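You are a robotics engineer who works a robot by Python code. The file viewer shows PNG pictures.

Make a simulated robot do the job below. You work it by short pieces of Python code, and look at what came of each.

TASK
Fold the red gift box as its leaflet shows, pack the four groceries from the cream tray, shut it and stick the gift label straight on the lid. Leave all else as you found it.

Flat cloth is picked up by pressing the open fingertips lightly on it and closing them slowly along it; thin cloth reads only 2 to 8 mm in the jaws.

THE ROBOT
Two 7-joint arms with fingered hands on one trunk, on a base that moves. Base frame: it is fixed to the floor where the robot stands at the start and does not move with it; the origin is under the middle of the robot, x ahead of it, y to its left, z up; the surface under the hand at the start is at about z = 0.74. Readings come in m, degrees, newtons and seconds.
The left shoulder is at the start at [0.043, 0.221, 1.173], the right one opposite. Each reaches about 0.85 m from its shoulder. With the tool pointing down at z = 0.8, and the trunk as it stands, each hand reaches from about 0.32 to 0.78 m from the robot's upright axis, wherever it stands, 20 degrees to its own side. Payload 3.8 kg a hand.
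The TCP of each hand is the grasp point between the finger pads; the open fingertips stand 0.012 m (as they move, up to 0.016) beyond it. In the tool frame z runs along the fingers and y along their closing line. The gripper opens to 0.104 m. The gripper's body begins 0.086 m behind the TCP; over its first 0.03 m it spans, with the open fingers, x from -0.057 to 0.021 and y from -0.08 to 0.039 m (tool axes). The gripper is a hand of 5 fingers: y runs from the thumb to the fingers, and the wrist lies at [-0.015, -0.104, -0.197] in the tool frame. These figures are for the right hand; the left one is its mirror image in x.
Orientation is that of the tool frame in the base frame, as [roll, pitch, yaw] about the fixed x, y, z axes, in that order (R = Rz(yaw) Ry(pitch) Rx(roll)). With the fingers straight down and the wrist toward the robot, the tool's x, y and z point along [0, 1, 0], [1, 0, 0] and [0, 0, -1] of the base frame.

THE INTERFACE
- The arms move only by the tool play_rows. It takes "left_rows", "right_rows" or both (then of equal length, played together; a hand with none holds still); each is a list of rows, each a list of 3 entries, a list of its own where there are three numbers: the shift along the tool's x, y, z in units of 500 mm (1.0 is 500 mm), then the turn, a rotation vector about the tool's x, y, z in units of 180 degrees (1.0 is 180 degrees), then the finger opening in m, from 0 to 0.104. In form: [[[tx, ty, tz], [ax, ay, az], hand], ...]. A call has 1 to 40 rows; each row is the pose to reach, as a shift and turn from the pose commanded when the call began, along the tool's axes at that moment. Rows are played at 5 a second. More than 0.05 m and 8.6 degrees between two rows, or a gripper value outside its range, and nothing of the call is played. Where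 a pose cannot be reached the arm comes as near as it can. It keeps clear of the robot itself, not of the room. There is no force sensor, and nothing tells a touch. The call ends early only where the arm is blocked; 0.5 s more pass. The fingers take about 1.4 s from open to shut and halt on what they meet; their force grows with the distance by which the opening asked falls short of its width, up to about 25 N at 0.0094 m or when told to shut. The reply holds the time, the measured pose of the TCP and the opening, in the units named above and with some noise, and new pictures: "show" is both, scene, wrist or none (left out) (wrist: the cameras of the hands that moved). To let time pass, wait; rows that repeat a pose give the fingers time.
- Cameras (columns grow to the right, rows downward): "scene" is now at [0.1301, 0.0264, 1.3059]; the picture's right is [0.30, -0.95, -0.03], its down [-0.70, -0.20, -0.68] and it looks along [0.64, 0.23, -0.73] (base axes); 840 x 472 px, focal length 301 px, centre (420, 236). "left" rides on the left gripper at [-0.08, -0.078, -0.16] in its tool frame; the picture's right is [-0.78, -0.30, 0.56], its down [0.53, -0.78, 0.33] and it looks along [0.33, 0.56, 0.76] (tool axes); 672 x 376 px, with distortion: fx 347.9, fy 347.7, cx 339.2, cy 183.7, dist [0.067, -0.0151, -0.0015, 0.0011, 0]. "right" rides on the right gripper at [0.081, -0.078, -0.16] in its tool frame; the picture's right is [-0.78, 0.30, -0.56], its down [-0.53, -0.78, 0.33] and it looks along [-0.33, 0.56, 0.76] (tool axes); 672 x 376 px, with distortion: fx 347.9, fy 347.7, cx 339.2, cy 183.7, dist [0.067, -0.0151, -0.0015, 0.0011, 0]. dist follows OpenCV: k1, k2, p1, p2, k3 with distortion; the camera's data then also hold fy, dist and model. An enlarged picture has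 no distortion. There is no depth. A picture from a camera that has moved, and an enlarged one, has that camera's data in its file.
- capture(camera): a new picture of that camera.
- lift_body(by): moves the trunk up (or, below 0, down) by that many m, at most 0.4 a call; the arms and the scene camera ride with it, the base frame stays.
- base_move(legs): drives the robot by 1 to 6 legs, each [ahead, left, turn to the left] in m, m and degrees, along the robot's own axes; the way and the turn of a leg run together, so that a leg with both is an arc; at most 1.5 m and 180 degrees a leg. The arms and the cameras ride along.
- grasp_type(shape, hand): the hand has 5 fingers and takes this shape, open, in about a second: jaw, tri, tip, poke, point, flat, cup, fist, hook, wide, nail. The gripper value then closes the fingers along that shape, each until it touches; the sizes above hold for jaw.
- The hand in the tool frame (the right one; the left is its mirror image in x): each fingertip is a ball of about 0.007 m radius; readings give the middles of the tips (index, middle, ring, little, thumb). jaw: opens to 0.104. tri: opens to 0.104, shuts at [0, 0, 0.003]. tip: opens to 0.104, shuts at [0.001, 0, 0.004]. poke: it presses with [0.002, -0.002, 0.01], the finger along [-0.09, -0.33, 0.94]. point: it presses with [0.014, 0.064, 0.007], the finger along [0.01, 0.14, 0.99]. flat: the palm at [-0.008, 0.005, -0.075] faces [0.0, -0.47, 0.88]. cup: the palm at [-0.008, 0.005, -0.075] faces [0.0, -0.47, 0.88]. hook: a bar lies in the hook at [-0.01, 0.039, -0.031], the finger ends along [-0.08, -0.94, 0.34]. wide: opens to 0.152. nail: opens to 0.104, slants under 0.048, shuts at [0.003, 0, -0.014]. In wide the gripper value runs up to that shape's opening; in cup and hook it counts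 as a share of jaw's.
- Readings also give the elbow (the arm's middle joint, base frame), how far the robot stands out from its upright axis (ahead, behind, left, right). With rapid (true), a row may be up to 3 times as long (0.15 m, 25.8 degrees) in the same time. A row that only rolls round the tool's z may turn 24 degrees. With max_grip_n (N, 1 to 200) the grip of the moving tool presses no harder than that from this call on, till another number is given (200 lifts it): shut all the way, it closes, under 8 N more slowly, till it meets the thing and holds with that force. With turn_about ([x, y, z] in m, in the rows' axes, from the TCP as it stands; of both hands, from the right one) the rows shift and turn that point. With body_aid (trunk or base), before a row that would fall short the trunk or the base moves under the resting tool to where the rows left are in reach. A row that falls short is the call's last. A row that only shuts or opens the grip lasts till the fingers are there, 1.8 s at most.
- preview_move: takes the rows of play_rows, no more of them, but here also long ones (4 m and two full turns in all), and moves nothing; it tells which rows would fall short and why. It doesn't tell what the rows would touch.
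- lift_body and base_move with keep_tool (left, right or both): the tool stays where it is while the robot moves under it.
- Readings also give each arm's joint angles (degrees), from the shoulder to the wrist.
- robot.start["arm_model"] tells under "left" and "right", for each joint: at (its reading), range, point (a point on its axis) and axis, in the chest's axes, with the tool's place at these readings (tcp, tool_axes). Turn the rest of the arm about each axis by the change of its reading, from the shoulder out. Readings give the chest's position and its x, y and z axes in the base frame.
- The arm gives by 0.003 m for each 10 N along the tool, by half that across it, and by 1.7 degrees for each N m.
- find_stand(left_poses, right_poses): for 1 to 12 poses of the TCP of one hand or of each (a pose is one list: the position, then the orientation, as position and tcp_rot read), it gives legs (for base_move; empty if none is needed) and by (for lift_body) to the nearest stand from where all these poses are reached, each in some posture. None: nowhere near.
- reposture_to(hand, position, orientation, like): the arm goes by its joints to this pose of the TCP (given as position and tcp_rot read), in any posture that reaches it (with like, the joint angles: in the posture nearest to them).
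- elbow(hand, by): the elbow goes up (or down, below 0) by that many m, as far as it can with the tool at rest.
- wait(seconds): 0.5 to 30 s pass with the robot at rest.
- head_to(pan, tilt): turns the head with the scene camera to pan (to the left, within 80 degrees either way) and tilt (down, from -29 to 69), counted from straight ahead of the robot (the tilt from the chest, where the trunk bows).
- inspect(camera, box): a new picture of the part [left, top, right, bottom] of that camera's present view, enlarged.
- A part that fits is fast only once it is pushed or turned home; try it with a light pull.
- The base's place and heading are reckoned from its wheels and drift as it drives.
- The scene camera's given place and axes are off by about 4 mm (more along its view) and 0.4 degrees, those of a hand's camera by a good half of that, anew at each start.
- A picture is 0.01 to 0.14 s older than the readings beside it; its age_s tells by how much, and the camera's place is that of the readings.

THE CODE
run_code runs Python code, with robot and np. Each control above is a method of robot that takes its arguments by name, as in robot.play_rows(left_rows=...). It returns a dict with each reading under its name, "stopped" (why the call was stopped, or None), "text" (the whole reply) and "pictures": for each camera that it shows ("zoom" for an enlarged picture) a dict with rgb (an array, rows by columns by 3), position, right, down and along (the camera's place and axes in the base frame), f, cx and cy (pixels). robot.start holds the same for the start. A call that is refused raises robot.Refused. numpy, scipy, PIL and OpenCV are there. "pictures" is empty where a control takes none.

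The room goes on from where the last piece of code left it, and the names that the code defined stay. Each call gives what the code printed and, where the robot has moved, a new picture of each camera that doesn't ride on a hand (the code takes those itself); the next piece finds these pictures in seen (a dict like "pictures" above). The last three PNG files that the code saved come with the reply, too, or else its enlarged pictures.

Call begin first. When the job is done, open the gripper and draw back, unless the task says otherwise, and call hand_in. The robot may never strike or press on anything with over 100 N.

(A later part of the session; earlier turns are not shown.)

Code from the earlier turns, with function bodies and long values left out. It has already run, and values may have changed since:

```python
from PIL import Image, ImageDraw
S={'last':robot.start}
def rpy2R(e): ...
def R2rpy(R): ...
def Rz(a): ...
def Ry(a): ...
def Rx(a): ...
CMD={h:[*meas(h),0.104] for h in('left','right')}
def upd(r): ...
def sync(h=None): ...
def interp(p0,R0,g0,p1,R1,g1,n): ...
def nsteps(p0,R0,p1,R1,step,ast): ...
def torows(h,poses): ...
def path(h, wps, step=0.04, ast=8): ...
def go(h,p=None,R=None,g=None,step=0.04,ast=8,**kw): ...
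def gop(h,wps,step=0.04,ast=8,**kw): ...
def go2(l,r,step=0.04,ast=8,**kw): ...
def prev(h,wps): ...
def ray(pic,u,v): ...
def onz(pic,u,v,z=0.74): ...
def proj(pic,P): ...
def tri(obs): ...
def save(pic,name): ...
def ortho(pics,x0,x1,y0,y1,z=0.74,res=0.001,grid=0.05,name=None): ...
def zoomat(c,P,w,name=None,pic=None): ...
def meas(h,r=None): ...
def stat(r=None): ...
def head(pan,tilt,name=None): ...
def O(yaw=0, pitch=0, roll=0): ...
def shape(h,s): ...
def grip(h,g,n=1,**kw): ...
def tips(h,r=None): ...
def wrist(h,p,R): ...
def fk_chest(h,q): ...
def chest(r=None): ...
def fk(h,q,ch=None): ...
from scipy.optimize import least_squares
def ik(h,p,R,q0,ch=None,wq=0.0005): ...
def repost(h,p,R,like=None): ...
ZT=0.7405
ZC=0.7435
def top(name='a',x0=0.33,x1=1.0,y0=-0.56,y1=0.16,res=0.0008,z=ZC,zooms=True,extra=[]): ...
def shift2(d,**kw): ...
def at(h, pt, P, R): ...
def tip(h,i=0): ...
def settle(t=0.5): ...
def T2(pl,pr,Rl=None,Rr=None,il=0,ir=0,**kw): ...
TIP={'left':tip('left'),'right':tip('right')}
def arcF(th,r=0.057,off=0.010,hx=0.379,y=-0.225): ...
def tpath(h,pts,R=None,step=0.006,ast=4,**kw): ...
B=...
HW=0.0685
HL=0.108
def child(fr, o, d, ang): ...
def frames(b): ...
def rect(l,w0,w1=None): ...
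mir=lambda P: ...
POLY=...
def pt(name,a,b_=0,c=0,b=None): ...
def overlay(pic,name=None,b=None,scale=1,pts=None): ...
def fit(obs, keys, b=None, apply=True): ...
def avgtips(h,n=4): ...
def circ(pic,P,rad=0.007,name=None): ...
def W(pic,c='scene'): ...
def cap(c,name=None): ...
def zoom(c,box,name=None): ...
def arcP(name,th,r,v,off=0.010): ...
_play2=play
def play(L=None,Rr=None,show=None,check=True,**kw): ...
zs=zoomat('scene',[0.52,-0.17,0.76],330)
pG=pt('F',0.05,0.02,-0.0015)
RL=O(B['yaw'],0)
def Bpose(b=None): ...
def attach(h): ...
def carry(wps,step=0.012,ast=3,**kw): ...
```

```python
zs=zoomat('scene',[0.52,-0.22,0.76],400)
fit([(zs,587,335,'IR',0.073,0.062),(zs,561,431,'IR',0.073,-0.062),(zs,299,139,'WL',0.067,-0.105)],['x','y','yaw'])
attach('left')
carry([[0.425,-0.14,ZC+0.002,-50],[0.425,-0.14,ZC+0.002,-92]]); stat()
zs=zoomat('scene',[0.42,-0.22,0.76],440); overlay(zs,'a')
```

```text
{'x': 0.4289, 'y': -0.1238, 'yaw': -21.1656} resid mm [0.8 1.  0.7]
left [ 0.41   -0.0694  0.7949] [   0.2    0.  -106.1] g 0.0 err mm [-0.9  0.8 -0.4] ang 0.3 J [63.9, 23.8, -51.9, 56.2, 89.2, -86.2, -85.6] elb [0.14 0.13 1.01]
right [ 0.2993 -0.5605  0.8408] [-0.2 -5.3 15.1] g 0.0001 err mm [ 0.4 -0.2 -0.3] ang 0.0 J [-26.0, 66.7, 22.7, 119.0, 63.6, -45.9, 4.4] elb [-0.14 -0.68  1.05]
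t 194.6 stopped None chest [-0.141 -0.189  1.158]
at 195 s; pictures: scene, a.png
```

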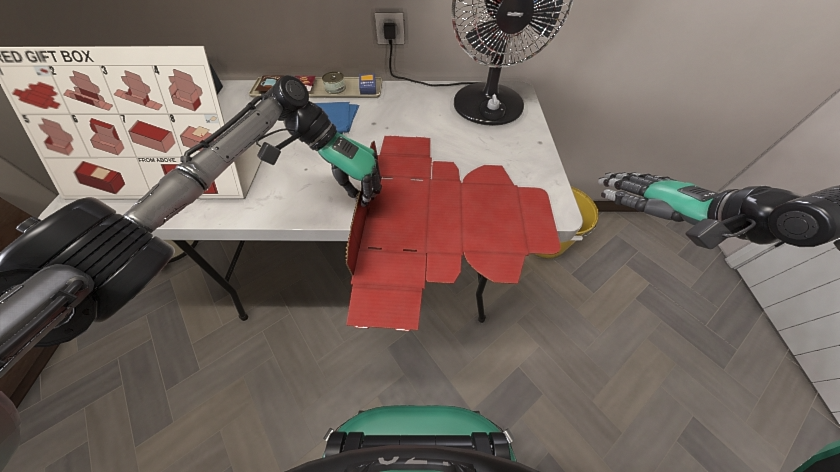

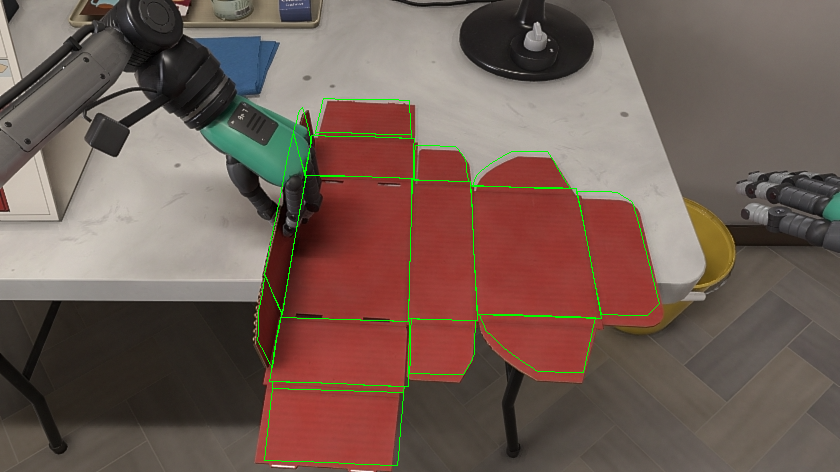

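```python
carry([[B['x'],B['y'],ZC,B['yaw']]]); grip('left',0.035,3); go('left',CMD['left'][0]+[0,0,0.06]); settle(); sync()
MCP=np.array([[0.012,0.026,-0.075],[-0.008,0.028,-0.075],[-0.027,0.026,-0.075],[-0.045,0.015,-0.08],[0.008,-0.032,-0.092]])
def hand_spheres(h,T=None):
    s=1 if h=='right' else -1
    T=np.array(S['last'][h+'_fingertips'] if T is None else T,float)*[s,1,1]; out=[]
    for i in range(5):
        a=MCP[i]; b=T[i]; c=np.linalg.norm(b-a); Lf=[0.092,0.096,0.092,0.078,0.112][i]; e=(b-a)/c
        if i<4: n=np.array([0,e[2],-e[1]])
        else: n=np.array([0.15,-e[2],e[1]])
        n-=e*(n@e); n/=np.linalg.norm(n)
        if c<Lf*0.995:
            ph=least_squares(lambda x:np.sin(x)/x-c/Lf,1.0,bounds=(1e-3,3.1)).x[0]; Rr=Lf/(2*ph)
            for t in np.linspace(-1,1,9):
                out.append([*((a+b)/2+e*Rr*np.sin(t*ph)+n*Rr*(np.cos(t*ph)-np.cos(ph))),np.interp(t,[-1,0.5,1],[0.011,0.0085,0.007] if i<4 else [0.019,0.010,0.0075]),i+(0.5 if t==1 else 0)])
        else:
            for t in np.linspace(-1,1,9): out.append([*((a+b)/2+e*c/2*t),np.interp(t,[-1,0.5,1],[0.011,0.0085,0.007] if i<4 else [0.019,0.010,0.0075]),i+(0.5 if t==1 else 0)])
    for x in(0.003,-0.018,-0.036):
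        out+=[[x,0.012,-0.088,0.018,5],[x,-0.008,-0.10,0.022,5],[x*0.8-0.003,-0.032,-0.113,0.025,5]]
    out+=[[-0.015,-0.062,-0.14,0.04,6],[-0.015,-0.104,-0.197,0.055,6],[0.087,-0.087,-0.172,0.027,7]]
    out=np.array(out); out[:,0]*=s; return out
NAMES=['index','middle','ring','little','thumb','palm','wrist','cam']
def drawhand(pic,h,name=None):
    sp=hand_spheres(h); p,R=meas(h); im=Image.fromarray(pic['rgb']); d=ImageDraw.Draw(im)
    for q in sp:
        P=p+R@q[:3]; u,v=proj(pic,P)[0]; rr=q[3]*pic['f']/((P-pic['position'])@pic['along']); d.ellipse([u-rr,v-rr,u+rr,v+rr],outline=(255,255,0))
    if name: im.save(name+'.png')
    return im
drawhand(zoomat('scene',meas('left')[0]+[0,0.04,0.09],200),'left','a'); drawhand(zoomat('scene',meas('right')[0]+[0,0,0.08],260),'right','b')
zs=zoomat('scene',[0.42,-0.22,0.76],460); save(zs,'c')
```

```text
at 199 s; pictures: scene, a.png, b.png, c.png
```

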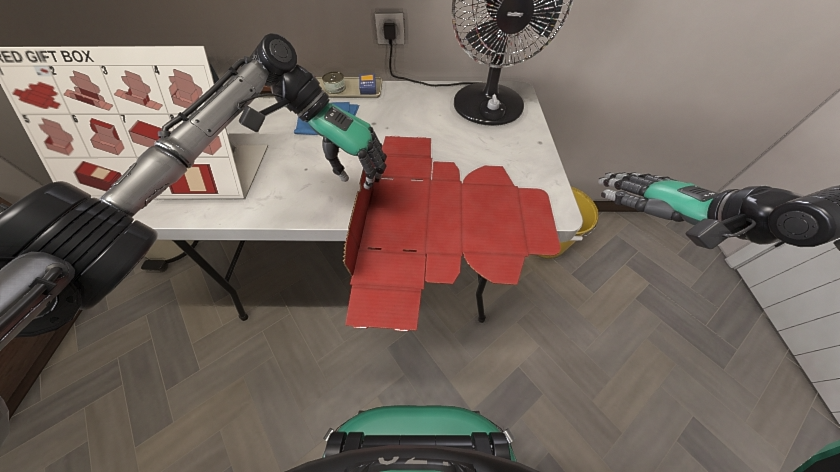

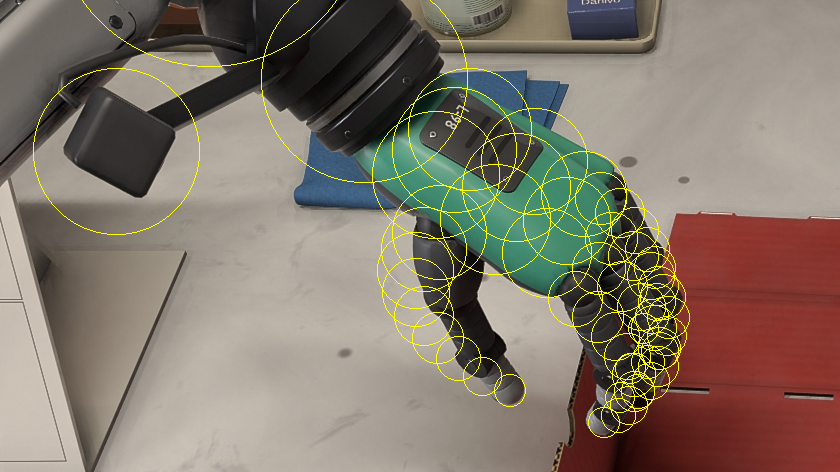

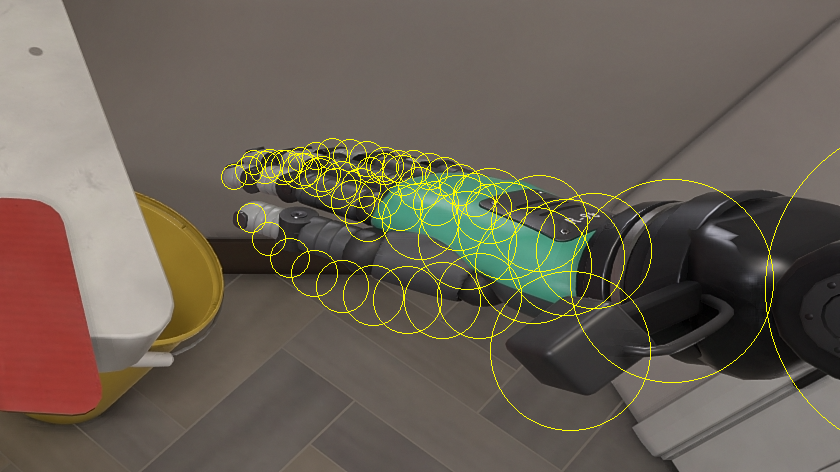

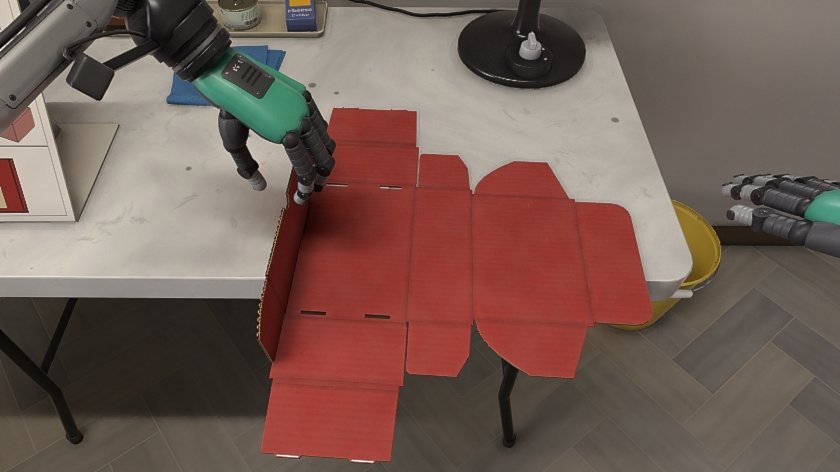

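```python
import inspect as _i
LF=[0.084,0.086,0.084,0.072,0.100]
def hand_spheres(h,T=None):
    s=1 if h=='right' else -1
    T=np.array(S['last'][h+'_fingertips'] if T is None else T,float)*[s,1,1]; out=[]
    for i in range(5):
        a=MCP[i]; b=T[i]; c=np.linalg.norm(b-a); Lf=LF[i]; e=(b-a)/c
        n=np.array([0,e[2],-e[1]]) if i<4 else np.array([0.1,-e[2],e[1]])
        n-=e*(n@e); n/=np.linalg.norm(n)
        ph=least_squares(lambda x:np.sin(x)/x-c/Lf,1.0,bounds=(1e-3,3.1)).x[0] if c<Lf*0.995 else 0.01
        Rr=c/(2*np.sin(ph))
        for t in np.linspace(-1,1,9):
            out.append([*((a+b)/2+e*Rr*np.sin(t*ph)+n*Rr*(np.cos(t*ph)-np.cos(ph))),np.interp(t,[-1,0.5,1],[0.011,0.0085,0.007] if i<4 else [0.016,0.0095,0.0075]),i+(0.5 if t==1 else 0)])
    for x in(0.003,-0.018,-0.036):
        out+=[[x,0.012,-0.088,0.018,5],[x,-0.008,-0.10,0.022,5],[x*0.8-0.003,-0.032,-0.113,0.025,5]]
    out+=[[-0.015,-0.062,-0.14,0.04,6],[-0.015,-0.104,-0.197,0.055,6],[0.087,-0.087,-0.172,0.027,7]]
    out=np.array(out); out[:,0]*=s; return out
def dpoly(P2,poly):
    poly=np.array(poly); d=np.full(len(P2),9.); ins=np.zeros(len(P2),bool)
    for a,b in zip(poly,np.roll(poly,-1,0)):
        t=np.clip(((P2-a)@(b-a))/((b-a)@(b-a)),0,1); d=np.minimum(d,np.linalg.norm(P2-a-t[:,None]*(b-a),axis=1))
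        if a[1]!=b[1]: ins^=((a[1]>P2[:,1])!=(b[1]>P2[:,1]))&(P2[:,0]<(b[0]-a[0])*(P2[:,1]-a[1])/(b[1]-a[1])+a[0])
    return np.where(ins,0,d)
def clear(sp,p,R,b=None,lim=0.006,skip=()):
    P=p+sp[:,:3]@R.T; f=frames(b or B); out=[]
    ds={}
    for k,poly in POLY.items():
        O_,ex,ey,n=f[k]; Q=P-O_; ds[k]=np.hypot(dpoly(np.stack([Q@ex,Q@ey],1),poly),np.maximum(np.abs(Q@n+0.0015)-0.0015,0))-sp[:,3]
    lo=np.array([0.371,-0.552,ZT-0.045]); hi=np.array([0.975,0.665,ZT]); ds['table']=np.linalg.norm(np.maximum(np.maximum(lo-P,P-hi),0),axis=1)-sp[:,3]
    for k,d in ds.items():
        if k in skip: continue
        i=d.argmin()
        if d[i]<lim: out.append('%s:%s%s %.0f'%(k,NAMES[int(sp[i,4])],'Tip' if sp[i,4]%1 else '',d[i]*1000))
    return out
def hclear(pl,Rl,spl,pr,Rr,spr):
    A=pl+spl[:,:3]@Rl.T; C=pr+spr[:,:3]@Rr.T; D=np.linalg.norm(A[:,None]-C[None],axis=2)-spl[:,3][:,None]-spr[:,3][None]
    i,j=np.unravel_index(D.argmin(),D.shape); return round(D.min()*1000),NAMES[int(spl[i,4])],NAMES[int(spr[j,4])]
fit([(zs,332,108,'IL',0.073,0.062),(zs,417,111,'IL',0.073,-0.062),(zs,574,200,'lid',0.134,0.097),(zs,594,324,'lid',0.134,-0.097),(zs,408,320,'base',HW,-HL)],['x','y','yaw'])
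overlay(zs,'a')
spR=hand_spheres('right'); TIP['right']=tip('right',1); print(TIP['right'])
def planK(th):
    yaw=np.interp(th,[0,30,60,90,140],[35,45,65,75,75]); pit=np.interp(th,[0,30,60,90,140],[48,42,28,18,12])
    v=np.interp(th,[0,25,75,140],[-0.082,-0.08,-0.025,-0.02]); r=np.interp(th,[0,30,90,140],[0.062,0.06,0.058,0.058])
    R=O(yaw,pit); return at('right',TIP['right'],arcP('K',th,r,v),R),R
q=S['last']['right_joint angles']; q=[0,30,-30,110,0,-20,0]
for th in[-15,0,15,30,45,60,75,90,105,120,140]:
    p,R=planK(th); b=dict(B); b['K']=max(th,0); q,e,a=ik('right',p,R,q)
    print(th,p,q.round(),round(e,1),clear(spR,p,R,b))
```

```text
{'x': 0.4207, 'y': -0.1417, 'yaw': -93.5027} resid mm [3.1 2.  2.6 0.5 3.4]
[-0.0095  0.1055 -0.0195]
-15 [ 0.2798 -0.2867  0.6263] [ -2.  28. -33.  79.   6.  30.  12.] 0.0 []
0 [ 0.2795 -0.2913  0.6421] [ -4.  30. -32.  83.   6.  27.  13.] 0.0 ['K:middleTip 0', 'lid:ringTip 3', 'KR:indexTip 4', 'WR:middle 4']
15 [ 0.2794 -0.2983  0.6612] [ -1.  38. -36.  89.   6.  23.  19.] 0.0 ['K:middleTip 0', 'lid:middle 5', 'KR:indexTip 1']
30 [ 0.2857 -0.3019  0.6798] [  6.  46. -43.  93.   6.  20.  26.] 0.0 ['K:indexTip -1', 'KR:indexTip 2']
45 [ 0.3047 -0.3118  0.702 ] [ 28.  56. -63.  94.  -3.  19.  47.] 0.0 ['K:indexTip -1']
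60 [ 0.3287 -0.3177  0.7228] [ 53.  57. -84.  90. -19.  24.  70.] 0.0 ['K:middleTip -0']
75 [ 0.3505 -0.3141  0.7382] [ 66.  54. -93.  86. -27.  28.  83.] 0.0 ['K:middleTip 0']
90 [ 0.3585 -0.3072  0.7504] [  75.   51. -100.   84.  -34.   32.   91.] 0.0 ['K:middleTip 0']
105 [ 0.3602 -0.2935  0.754 ] [  78.   49. -103.   85.  -37.   30.   96.] 0.0 ['K:middleTip 0']
120 [ 0.3619 -0.28    0.7536] [  81.   46. -106.   85.  -39.   28.  101.] 0.0 ['K:middleTip 0']
140 [ 0.364  -0.2642  0.7474] [  84.   43. -110.   84.  -41.   26.  105.] 0.0 ['K:middleTip -0']
at 199 s; pictures: a.png
```

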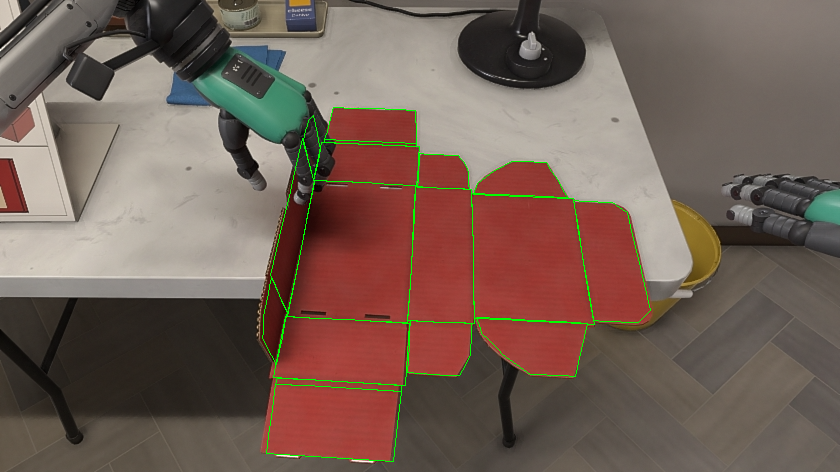

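```python
def checkpath(h,P,sp=None,b=None,lim=0.006,every=1):
    sp=hand_spheres(h) if sp is None else sp; q=S['last'][h+'_joint angles']
    for i,(p,R,g) in enumerate(P):
        if i%every==0 or i==len(P)-1:
            c=clear(sp,p,R,b,lim)
            if c: print(h,i,np.round(p,3),c)
grip('left',0.02,2); spL=hand_spheres('left')
RL=O(-90,5); pH=pt('base',-0.016,-0.012)
b=dict(B); b['K']=112; print(clear(spL,pH+[0,0,0.011],RL,b,0.012))
wps=[([0.22,-0.58,0.80],O(25,20)),([0.20,-0.54,0.62],O(35,48)),(planK(-15)[0]+[-0.02,-0.02,-0.02],O(35,48)),planK(-15)]
P=path('right',wps); checkpath('right',P,lim=0.015); print(prev('right',[w[:2] for w in P])['text'])
```

```text
['base:thumbTip -1', 'F:thumb 2', 'table:thumbTip 2']
every row is in reach
right fingertips at the last pose, as now bent (base frame): [[0.363, -0.166, 0.714], [0.386, -0.172, 0.718], [0.397, -0.195, 0.715], [0.398, -0.227, 0.706], [0.313, -0.18, 0.699]]
at 200 s; pictures: scene
```

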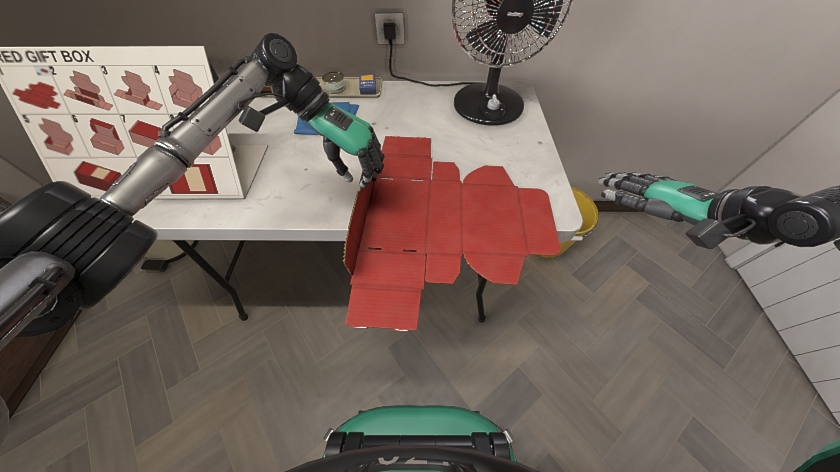

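```python
RL=O(-88,2); pH=pt('base',-0.010,-0.012)
go('left',pH+[0,0,0.11],RL); go('left',pH+[0,0,0.03]); settle(); sync('left')
go('left',[pH[0],pH[1],0.747],step=0.008)
gop('right',wps,step=0.03,ast=6); settle(); stat(); print(tips('left')); print(tips('right')[1],arcP('K',-15,0.062,-0.082))
overlay(cap('left'),'a'); overlay(cap('right'),'b')
```

```text
left [ 0.4099 -0.1312  0.7559] [  0.2  -1.5 -87.4] g 0.0188 err mm [ 0.6 -0.2  8.9] ang 0.5 J [56.9, 21.4, -52.2, 62.3, 82.8, -69.2, -66.1] elb [0.12 0.12 0.98]
right [ 0.2774 -0.2854  0.6272] [  0.3 -48.1  34.8] g 0.0001 err mm [-2.4  1.3  0.9] ang 0.2 J [-10.2, 4.8, -3.1, 79.0, 126.0, -39.2, -131.7] elb [-0.16 -0.43  0.87]
t 210.8 stopped None chest [-0.142 -0.19   1.158]
[[ 0.4042 -0.1483  0.752 ]
 [ 0.4224 -0.1478  0.7522]
 [ 0.4374 -0.1468  0.7563]
 [ 0.4528 -0.1493  0.7688]
 [ 0.409  -0.1131  0.753 ]]
[ 0.3289 -0.2613  0.7187] [ 0.3312 -0.2623  0.7178]
at 211 s; pictures: scene, a.png, b.png
```

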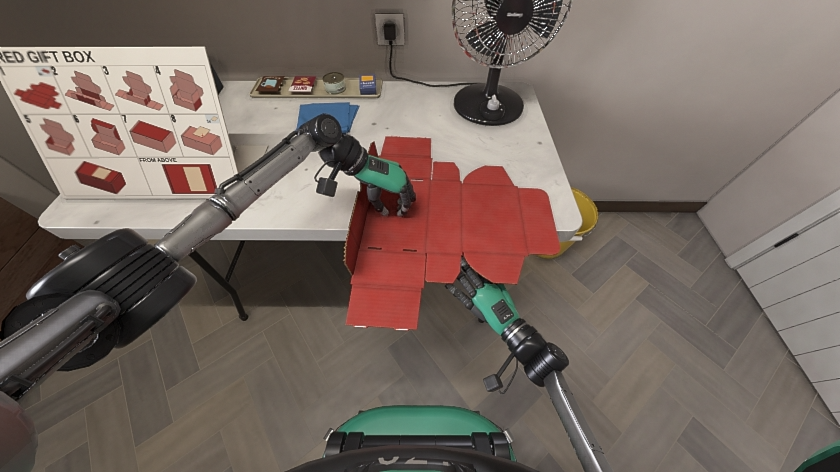

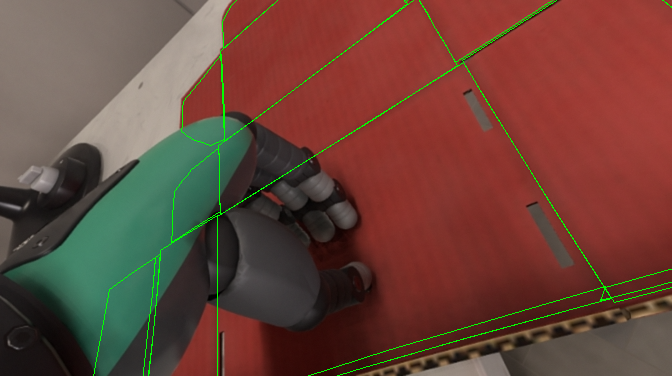

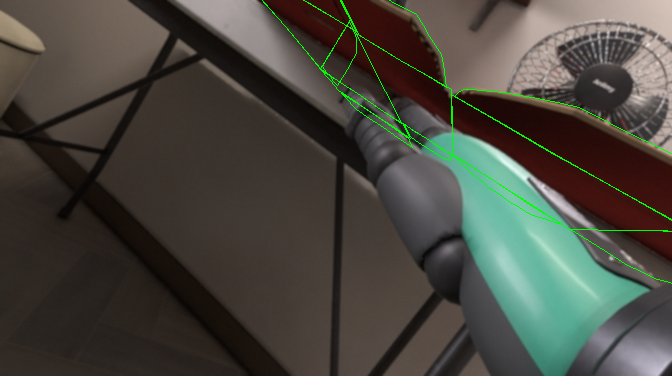

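```python
print(prev('right',[planK(t) for t in range(-10,141,5)])['text'])
gop('right',[planK(t) for t in range(-12,61,3)],step=0.007,ast=3); stat(); B['K']=60
overlay(cap('left'),'a'); overlay(zoomat('scene',[0.42,-0.22,0.82],400),'b')
```

```text
every row is in reach
right fingertips at the last pose, as now bent (base frame): [[0.407, -0.077, 0.791], [0.429, -0.067, 0.788], [0.452, -0.077, 0.791], [0.474, -0.101, 0.798], [0.378, -0.121, 0.804]]
left [ 0.4127 -0.1312  0.7549] [  0.4  -1.9 -87.6] g 0.0197 err mm [ 3.3 -0.2  7.9] ang 0.4 J [56.8, 21.4, -51.9, 61.9, 83.2, -69.0, -66.9] elb [0.12 0.12 0.98]
right [ 0.3266 -0.3184  0.7218] [  0.3 -27.8  64.5] g 0.0001 err mm [-2.1 -0.7 -1. ] ang 0.5 J [17.2, 42.4, -30.7, 89.9, 106.8, -42.2, -78.5] elb [-0.04 -0.6   0.93]
t 216.3 stopped None chest [-0.14  -0.189  1.157]
at 216 s; pictures: scene, a.png, b.png
```

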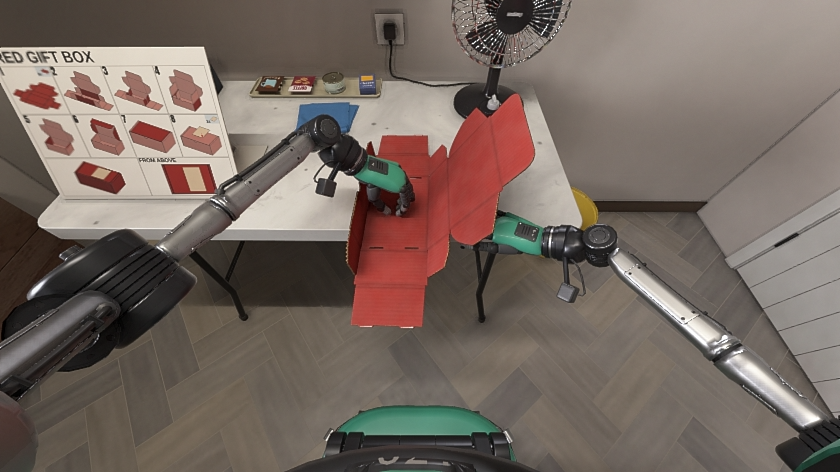

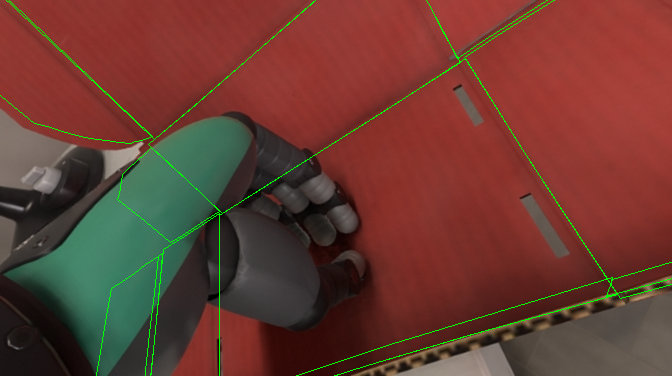

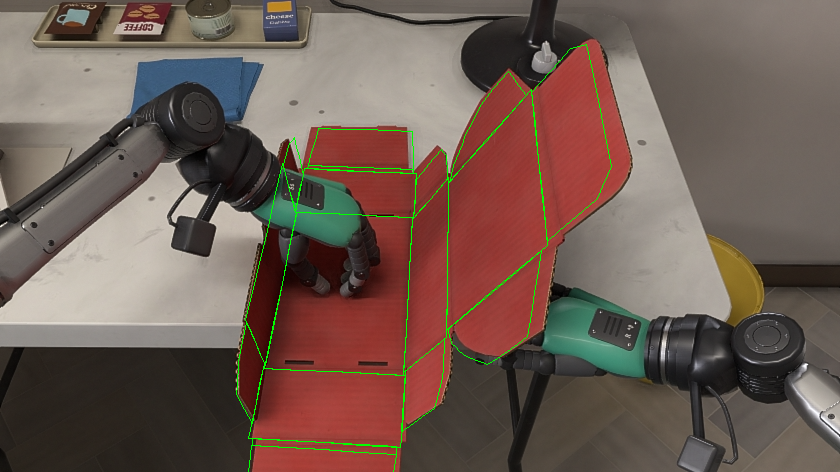

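```python
B.update(x=0.4235,yaw=-92.5)
gop('right',[planK(t) for t in range(63,109,3)],step=0.007,ast=3); stat(); B['K']=108
overlay(zoomat('scene',[0.42,-0.22,0.85],400),'a')
gop('right',[planK(t) for t in range(104,55,-4)],step=0.008,ast=3); settle(1); B['K']=68
zs=zoomat('scene',[0.42,-0.22,0.85],400); overlay(zs,'b'); overlay(cap('right'),'c')
```

```text
left [ 0.4127 -0.1315  0.7541] [  0.4  -2.  -87.6] g 0.0197 err mm [ 3.4 -0.5  7.1] ang 0.4 J [56.8, 21.3, -52.0, 61.8, 83.1, -68.9, -66.9] elb [0.12 0.12 0.98]
right [ 0.3639 -0.2914  0.7549] [  0.1 -16.1  74.9] g 0.0001 err mm [-0.5 -0.2  0.7] ang 0.3 J [38.2, 38.9, -42.9, 84.2, 94.2, -54.6, -64.0] elb [ 0.04 -0.58  0.96]
t 220.3 stopped None chest [-0.14  -0.189  1.158]
at 225 s; pictures: scene, a.png, b.png, c.png
```

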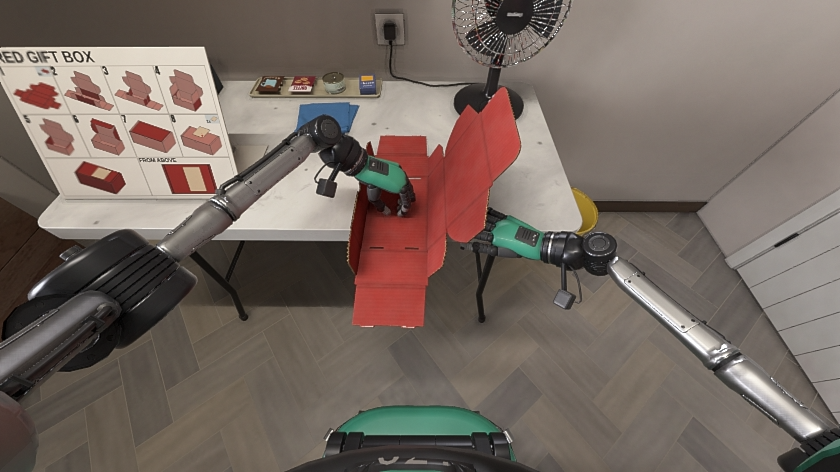

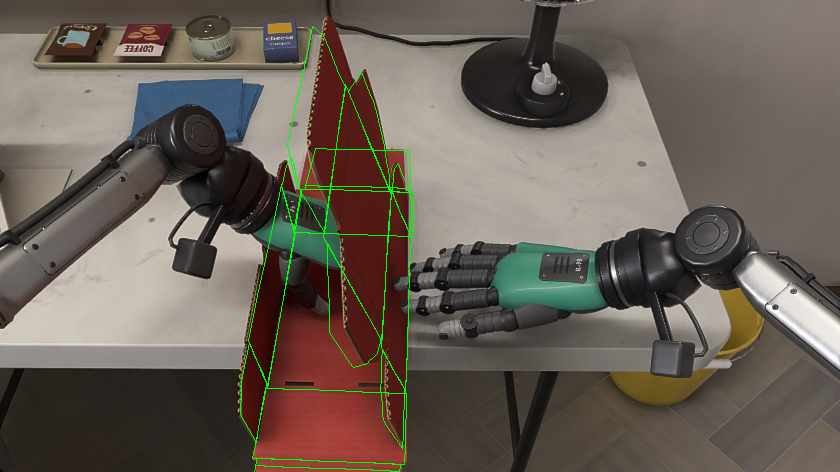

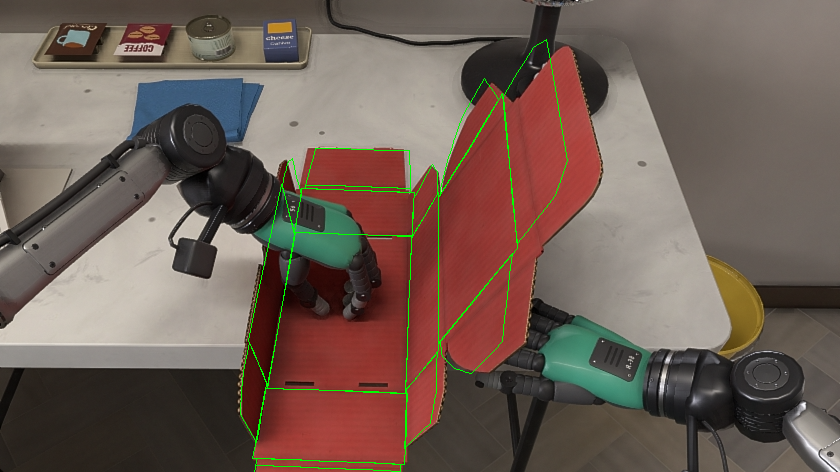

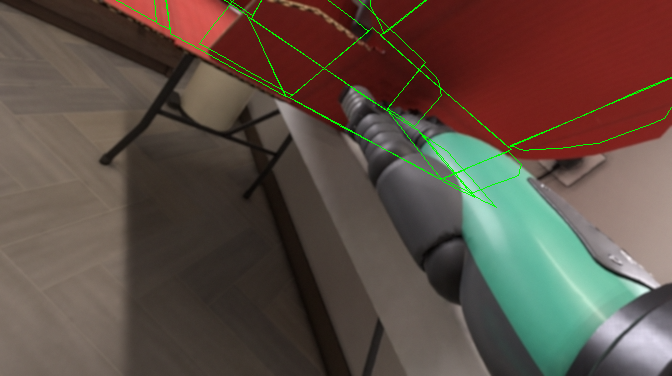

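```python
B.update(K=64,lid=-3,yaw=-92.0,y=-0.1405)
go('left',CMD['left'][0]+[0,0.0,0.115],step=0.02)
go('left',[0.39,0.07,0.86],O(-75,10)); shape('left','flat'); grip('left',0.1,3); settle(); sync('left'); TIP['left']=tip('left',1); spL=hand_spheres('left')
def planF(th,off=0.010):
    R=O(-78,np.interp(th,[90,140],[18,14])); return at('left',TIP['left'],arcP('F',th,0.054,0.02,off),R),R
print(arcP('F',90,0.054,0.02),arcP('K',90,0.058,-0.02))
for tf,tk in[(86,64),(110,90),(125,120),(143,143)]:
    b=dict(B); b.update(F=tf,K=tk,lid=0); print(tf,tk,clear(spL,*planF(tf),b,0.012),clear(spR,*planK(tk),b,0.008))
gop('left',[planF(86,0.04)],step=0.02); settle(); sync('left'); gop('left',[planF(86,0.013)],step=0.01); stat()
zs=zoomat('scene',[0.42,-0.14,0.85],400); overlay(zs,'b'); overlay(cap('left'),'a')
```

```text
flat 0.0957 [[-0.0104, 0.0911, -0.0188], [0.0108, 0.1028, -0.0159], [0.0319, 0.0952, -0.021], [0.055, 0.0691, -0.0292], [-0.0455, 0.0534, -0.0456]]
[ 0.4063 -0.0613  0.7975] [ 0.4008 -0.2183  0.8015]
86 64 ['F:middleTip -0'] ['K:middleTip 0']
110 90 ['F:middleTip 0'] ['K:middleTip -0']
125 120 ['F:middleTip -0'] ['K:middleTip -0']
143 143 ['F:middleTip -0'] ['K:middleTip 0']
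left [0.3744 0.0356 0.7447] [  0.1 -17.9 -78.1] g 0.0957 err mm [-1.2  0.2 -1. ] ang 0.2 J [37.3, 42.3, -33.2, 69.0, 105.6, -69.0, -85.4] elb [0.03 0.21 0.97]
right [ 0.3268 -0.3169  0.7159] [  0.2 -29.8  62.3] g 0.0001 err mm [ 0.4  0.5 -1.6] ang 0.2 J [14.9, 42.0, -30.0, 89.9, 109.6, -39.3, -81.5] elb [-0.04 -0.59  0.93]
t 233.5 stopped None chest [-0.139 -0.189  1.159]
at 234 s; pictures: scene, b.png, a.png
```

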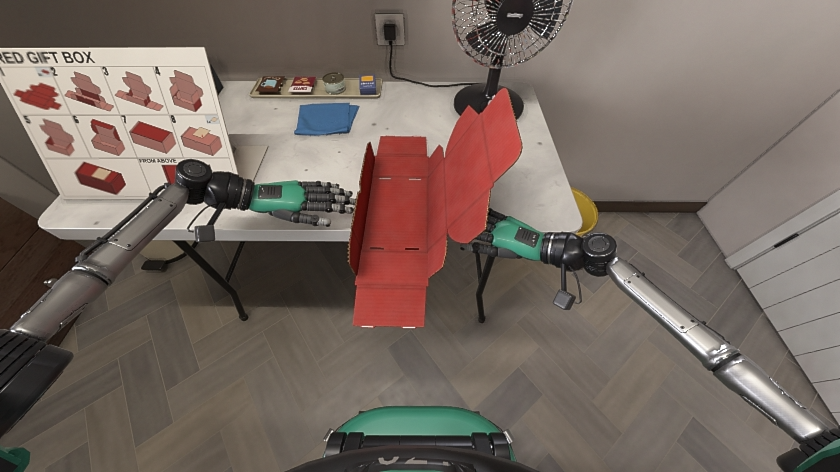

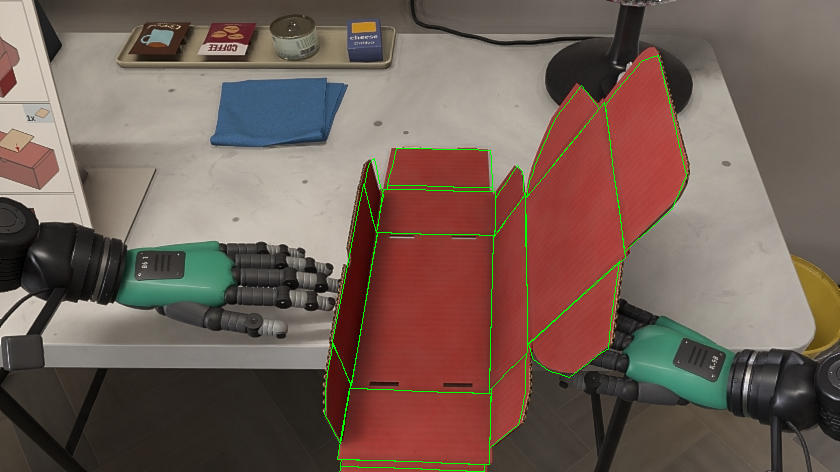

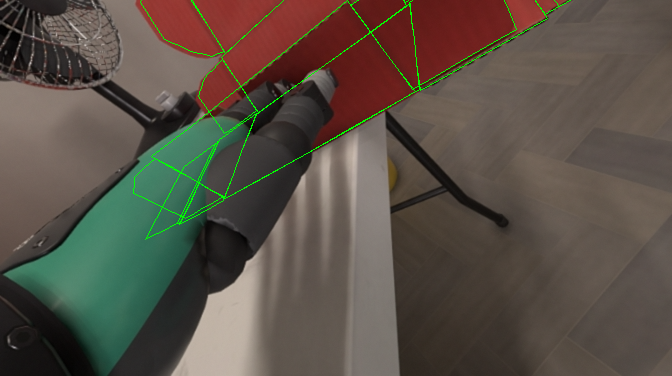

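```python
def both(Lp,Rp,**kw):
    return play([(p,R,CMD['left'][2]) for p,R in Lp],[(p,R,CMD['right'][2]) for p,R in Rp],**kw)
tf=lambda tk:np.interp(tk,[58,66,108,143],[84,87,122,141])
T=list(np.arange(58,109,2.5)); both([planF(tf(t)) for t in T],[planK(t) for t in T]); B.update(K=108,F=122,lid=0)
overlay(zoomat('scene',[0.42,-0.14,0.85],400),'a')
T=list(np.arange(110.5,143.1,2.5))+[143]*3; both([planF(tf(t)) for t in T],[planK(t) for t in T]); B.update(K=143,F=141); stat()
overlay(zoomat('scene',[0.42,-0.14,0.82],400),'b')
T=list(np.arange(140,79,-4)); both([planF(t) for t in T],[planK(t) for t in T]); settle(1); B.update(K=90,F=90)
zs=zoomat('scene',[0.42,-0.14,0.85],400); overlay(zs,'c')
```

```text
left [ 0.3701 -0.0158  0.7436] [  0.  -14.9 -78.1] g 0.0957 err mm [-3.  -2.1  2.4] ang 0.9 J [38.3, 40.7, -38.3, 75.3, 100.0, -63.4, -76.8] elb [0.04 0.21 0.96]
right [ 0.3681 -0.2618  0.7464] [  0.  -13.3  74.8] g 0.0001 err mm [ 0.4 -0.6  1. ] ang 1.3 J [40.9, 34.8, -46.5, 82.8, 87.8, -53.6, -58.5] elb [ 0.06 -0.56  0.95]
t 242.4 stopped None chest [-0.14  -0.19   1.159]
at 248 s; pictures: scene, a.png, b.png, c.png
```

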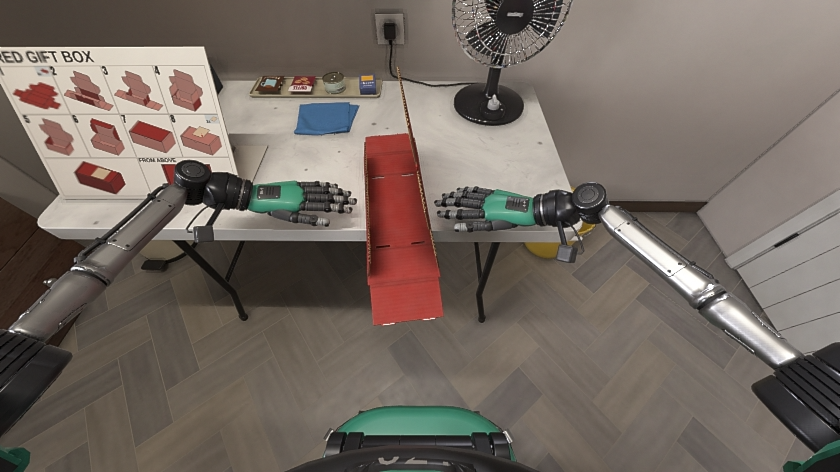

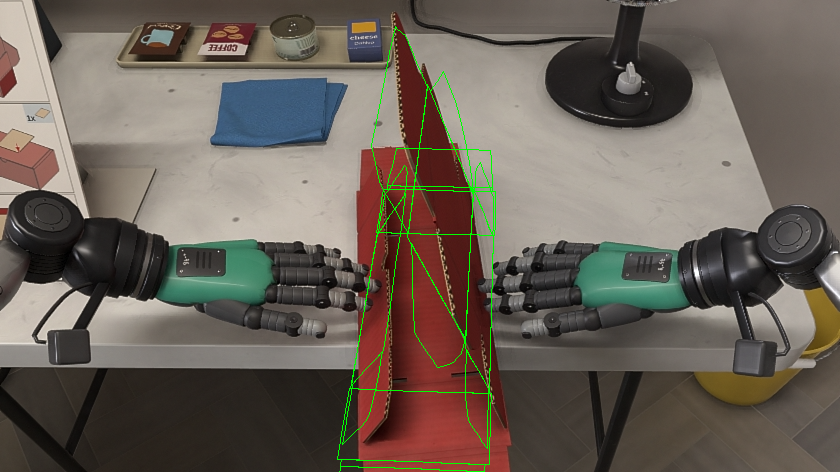

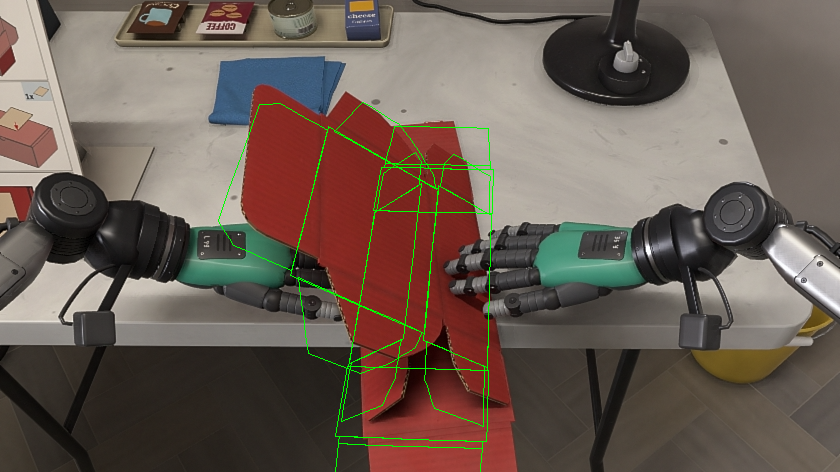

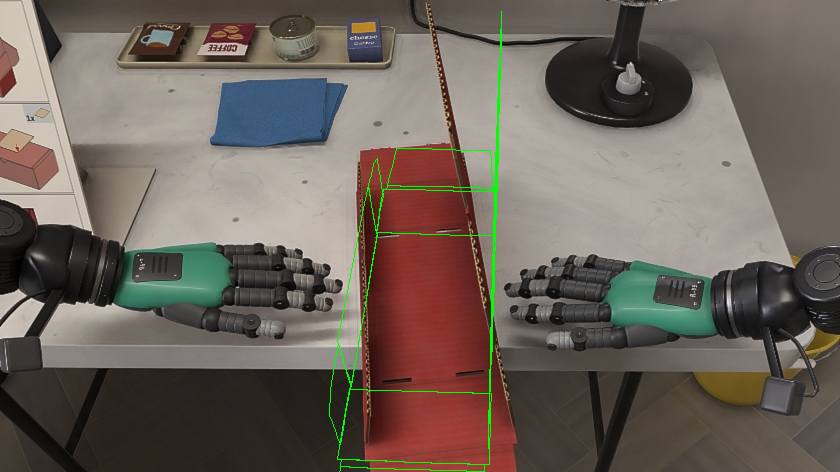

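```python
fit([(zs,361,151,'IL',0.073,0.062),(zs,397,381,'base',-0.036,-0.1016),(zs,470,374,'base',0.036,-0.1016),(zs,449,231,'base',0.036,0.1016),(zs,516,441,'SR',0.076,0.070)],['x','y','yaw'])
z2=zoomat('scene',[0.40,-0.14,0.85],500); overlay(z2,'a',scale=1.5)
wl=cap('left'); wr=cap('right'); overlay(wl,'b',scale=1.3); overlay(wr,'c',scale=1.3)
```

```text
{'x': 0.4326, 'y': -0.1366, 'yaw': -82.5851} resid mm [1.4 0.8 0.7 1.2 1.9]
at 248 s; pictures: a.png, b.png, c.png
```

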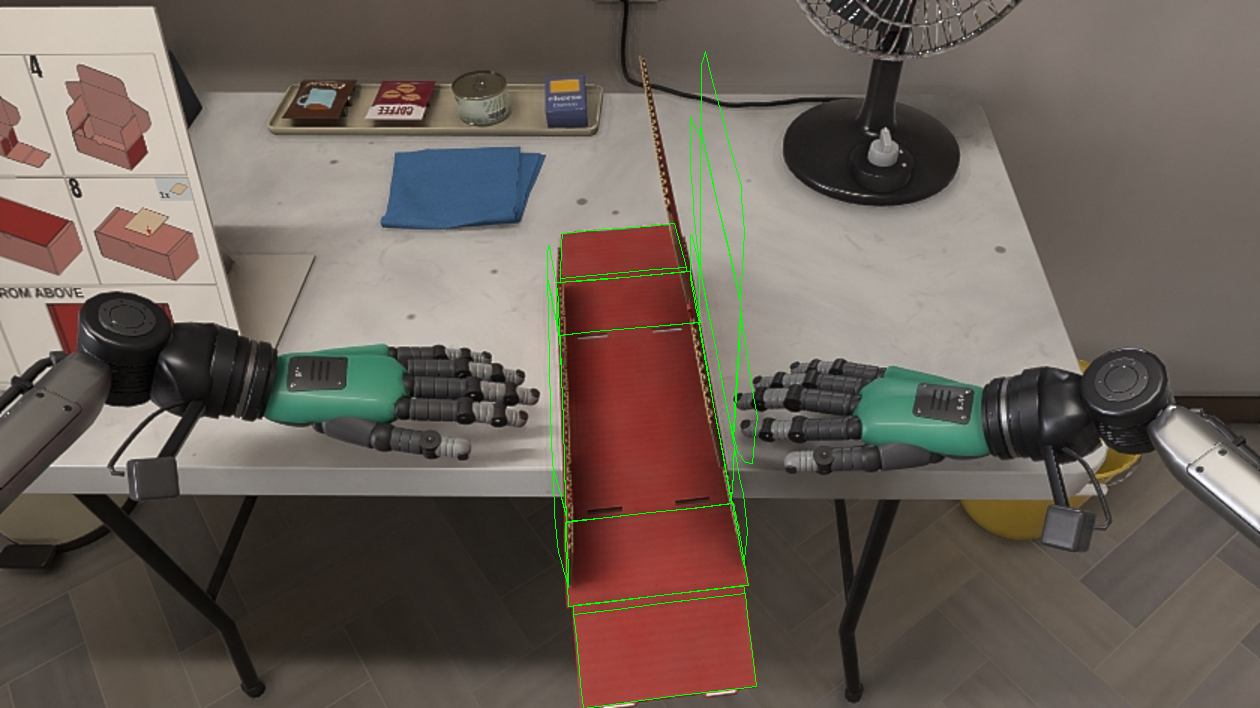

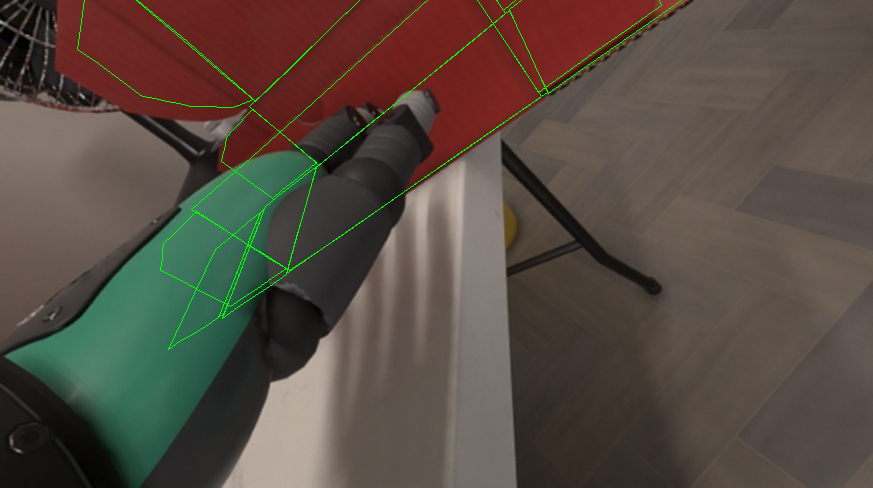

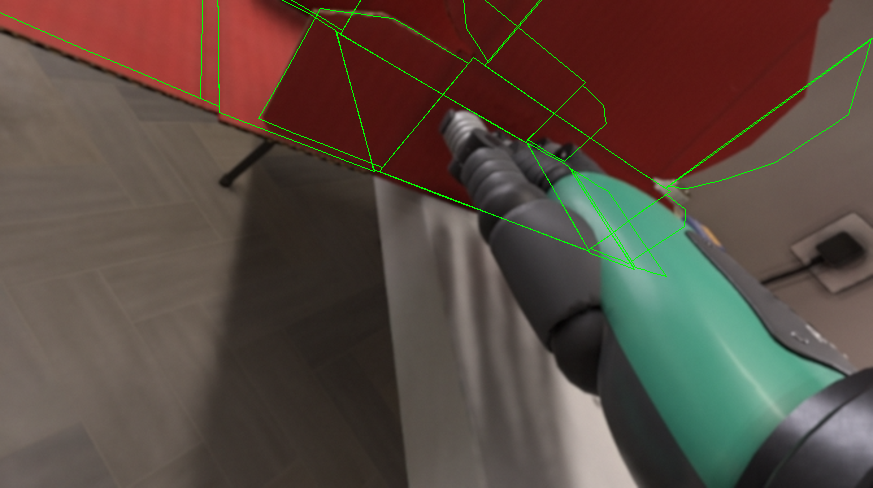

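```python
B.update(F=96,K=96,lid=1)
za=zoomat('scene',[0.33,-0.15,0.82],200); zb=zoomat('scene',[0.52,-0.15,0.88],220); overlay(za,'a',scale=1.4); overlay(zb,'b',scale=1.4)
```

```text
at 248 s; pictures: a.png, b.png
```

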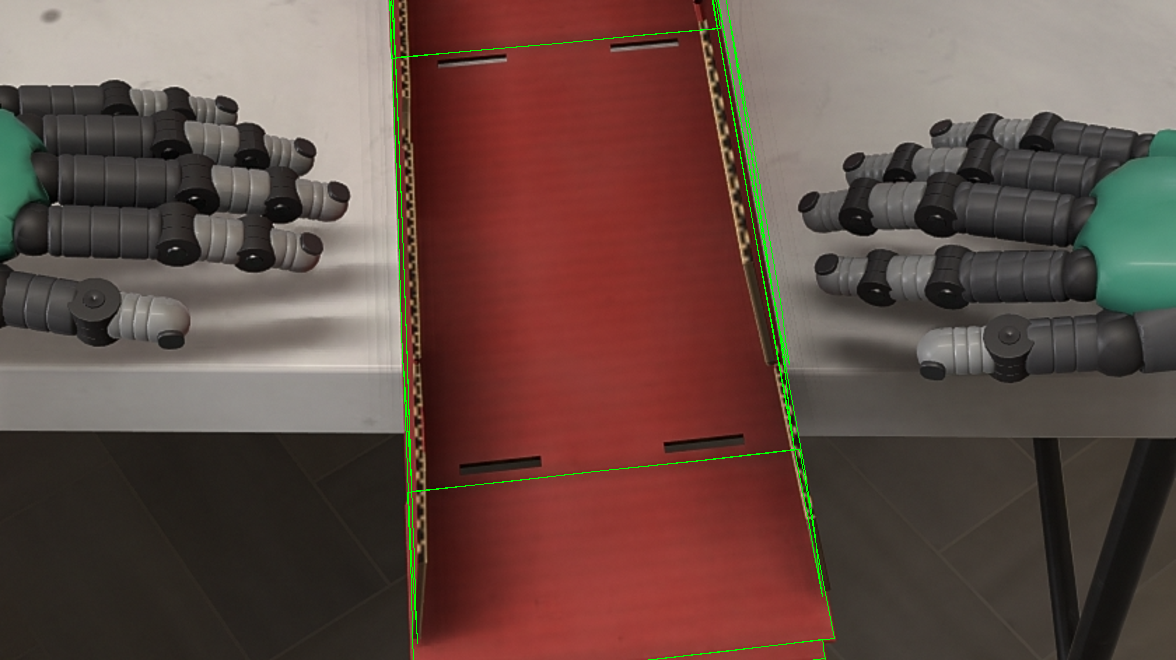

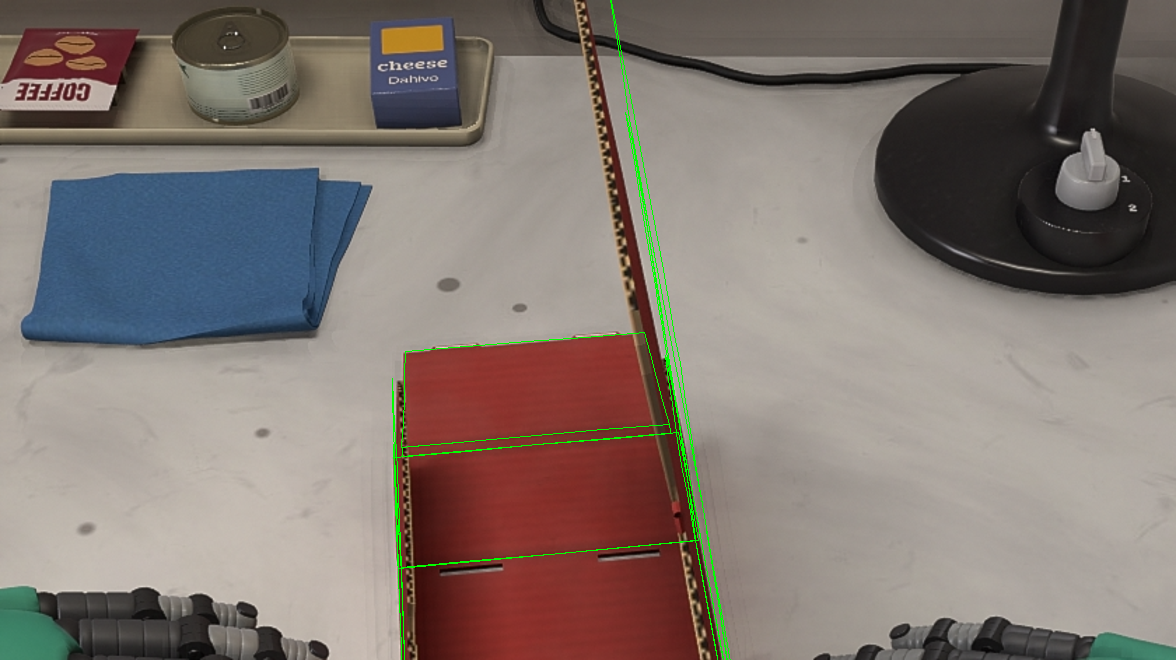

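```python
ZM=0.742; B.update(z=ZM,F=97,K=97.5,lid=0.5)
def arcP(name,th,r,v,off=0.0085):
    b=dict(B); b[name]=th; return pt(name,r,v,-off,b=b)
def clear(sp,p,R,b=None,lim=0.006,skip=()):
    P=p+sp[:,:3]@R.T; f=frames(b or B); out=[]; ds={}
    for k,poly in POLY.items():
        O_,ex,ey,n=f[k]; Q=P-O_; ds[k]=np.hypot(dpoly(np.stack([Q@ex,Q@ey],1),poly),np.maximum(np.abs(Q@n)-0.0015,0))-sp[:,3]
    lo=np.array([0.371,-0.552,ZT-0.045]); hi=np.array([0.975,0.665,ZT]); ds['table']=np.linalg.norm(np.maximum(np.maximum(lo-P,P-hi),0),axis=1)-sp[:,3]
    for k,d in ds.items():
        if k in skip: continue
        i=d.argmin()
        if d[i]<lim: out.append('%s:%s%s %.0f'%(k,NAMES[int(sp[i,4])],'Tip' if sp[i,4]%1 else '',d[i]*1000))
    return out
go2((CMD['left'][0]+[0,0.03,0.12],O(-80,5)),(CMD['right'][0]+[-0.02,-0.10,0.03],))
shape('left','wide'); WT={}
for g in[0.152,0.14,0.125,0.07]:
    grip('left',g,4); WT[g]=np.array(S['last']['left_fingertips']); print(g,S['last']['left_grip_width'],WT[g][[0,1,2,4]].tolist())
sync()
```

```text
wide 0.1265 [[-0.0064, 0.0835, -0.0143], [0.0107, 0.0861, -0.0128], [0.0282, 0.0836, -0.0171], [0.0471, 0.0769, -0.038], [-0.0123, -0.0737, -0.0078]]
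0.152 0.1515 [[-0.0064, 0.0835, -0.0143], [0.0109, 0.0827, -0.0137], [0.0282, 0.0836, -0.0171], [-0.0001, -0.0824, -0.0152]]
0.14 0.1409 [[-0.0065, 0.0765, -0.0087], [0.0113, 0.0774, -0.0081], [0.0282, 0.0778, -0.0121], [0.0003, -0.0781, -0.0094]]
0.125 0.1258 [[-0.0059, 0.0693, -0.0035], [0.0113, 0.0703, -0.0016], [0.0264, 0.07, -0.0054], [0.0001, -0.0701, -0.0039]]
0.07 0.0685 [[-0.0063, 0.0418, 0.0038], [0.0108, 0.0421, 0.0043], [0.0277, 0.0423, -0.0004], [0.0002, -0.0427, 0.0032]]
at 257 s; pictures: scene
```

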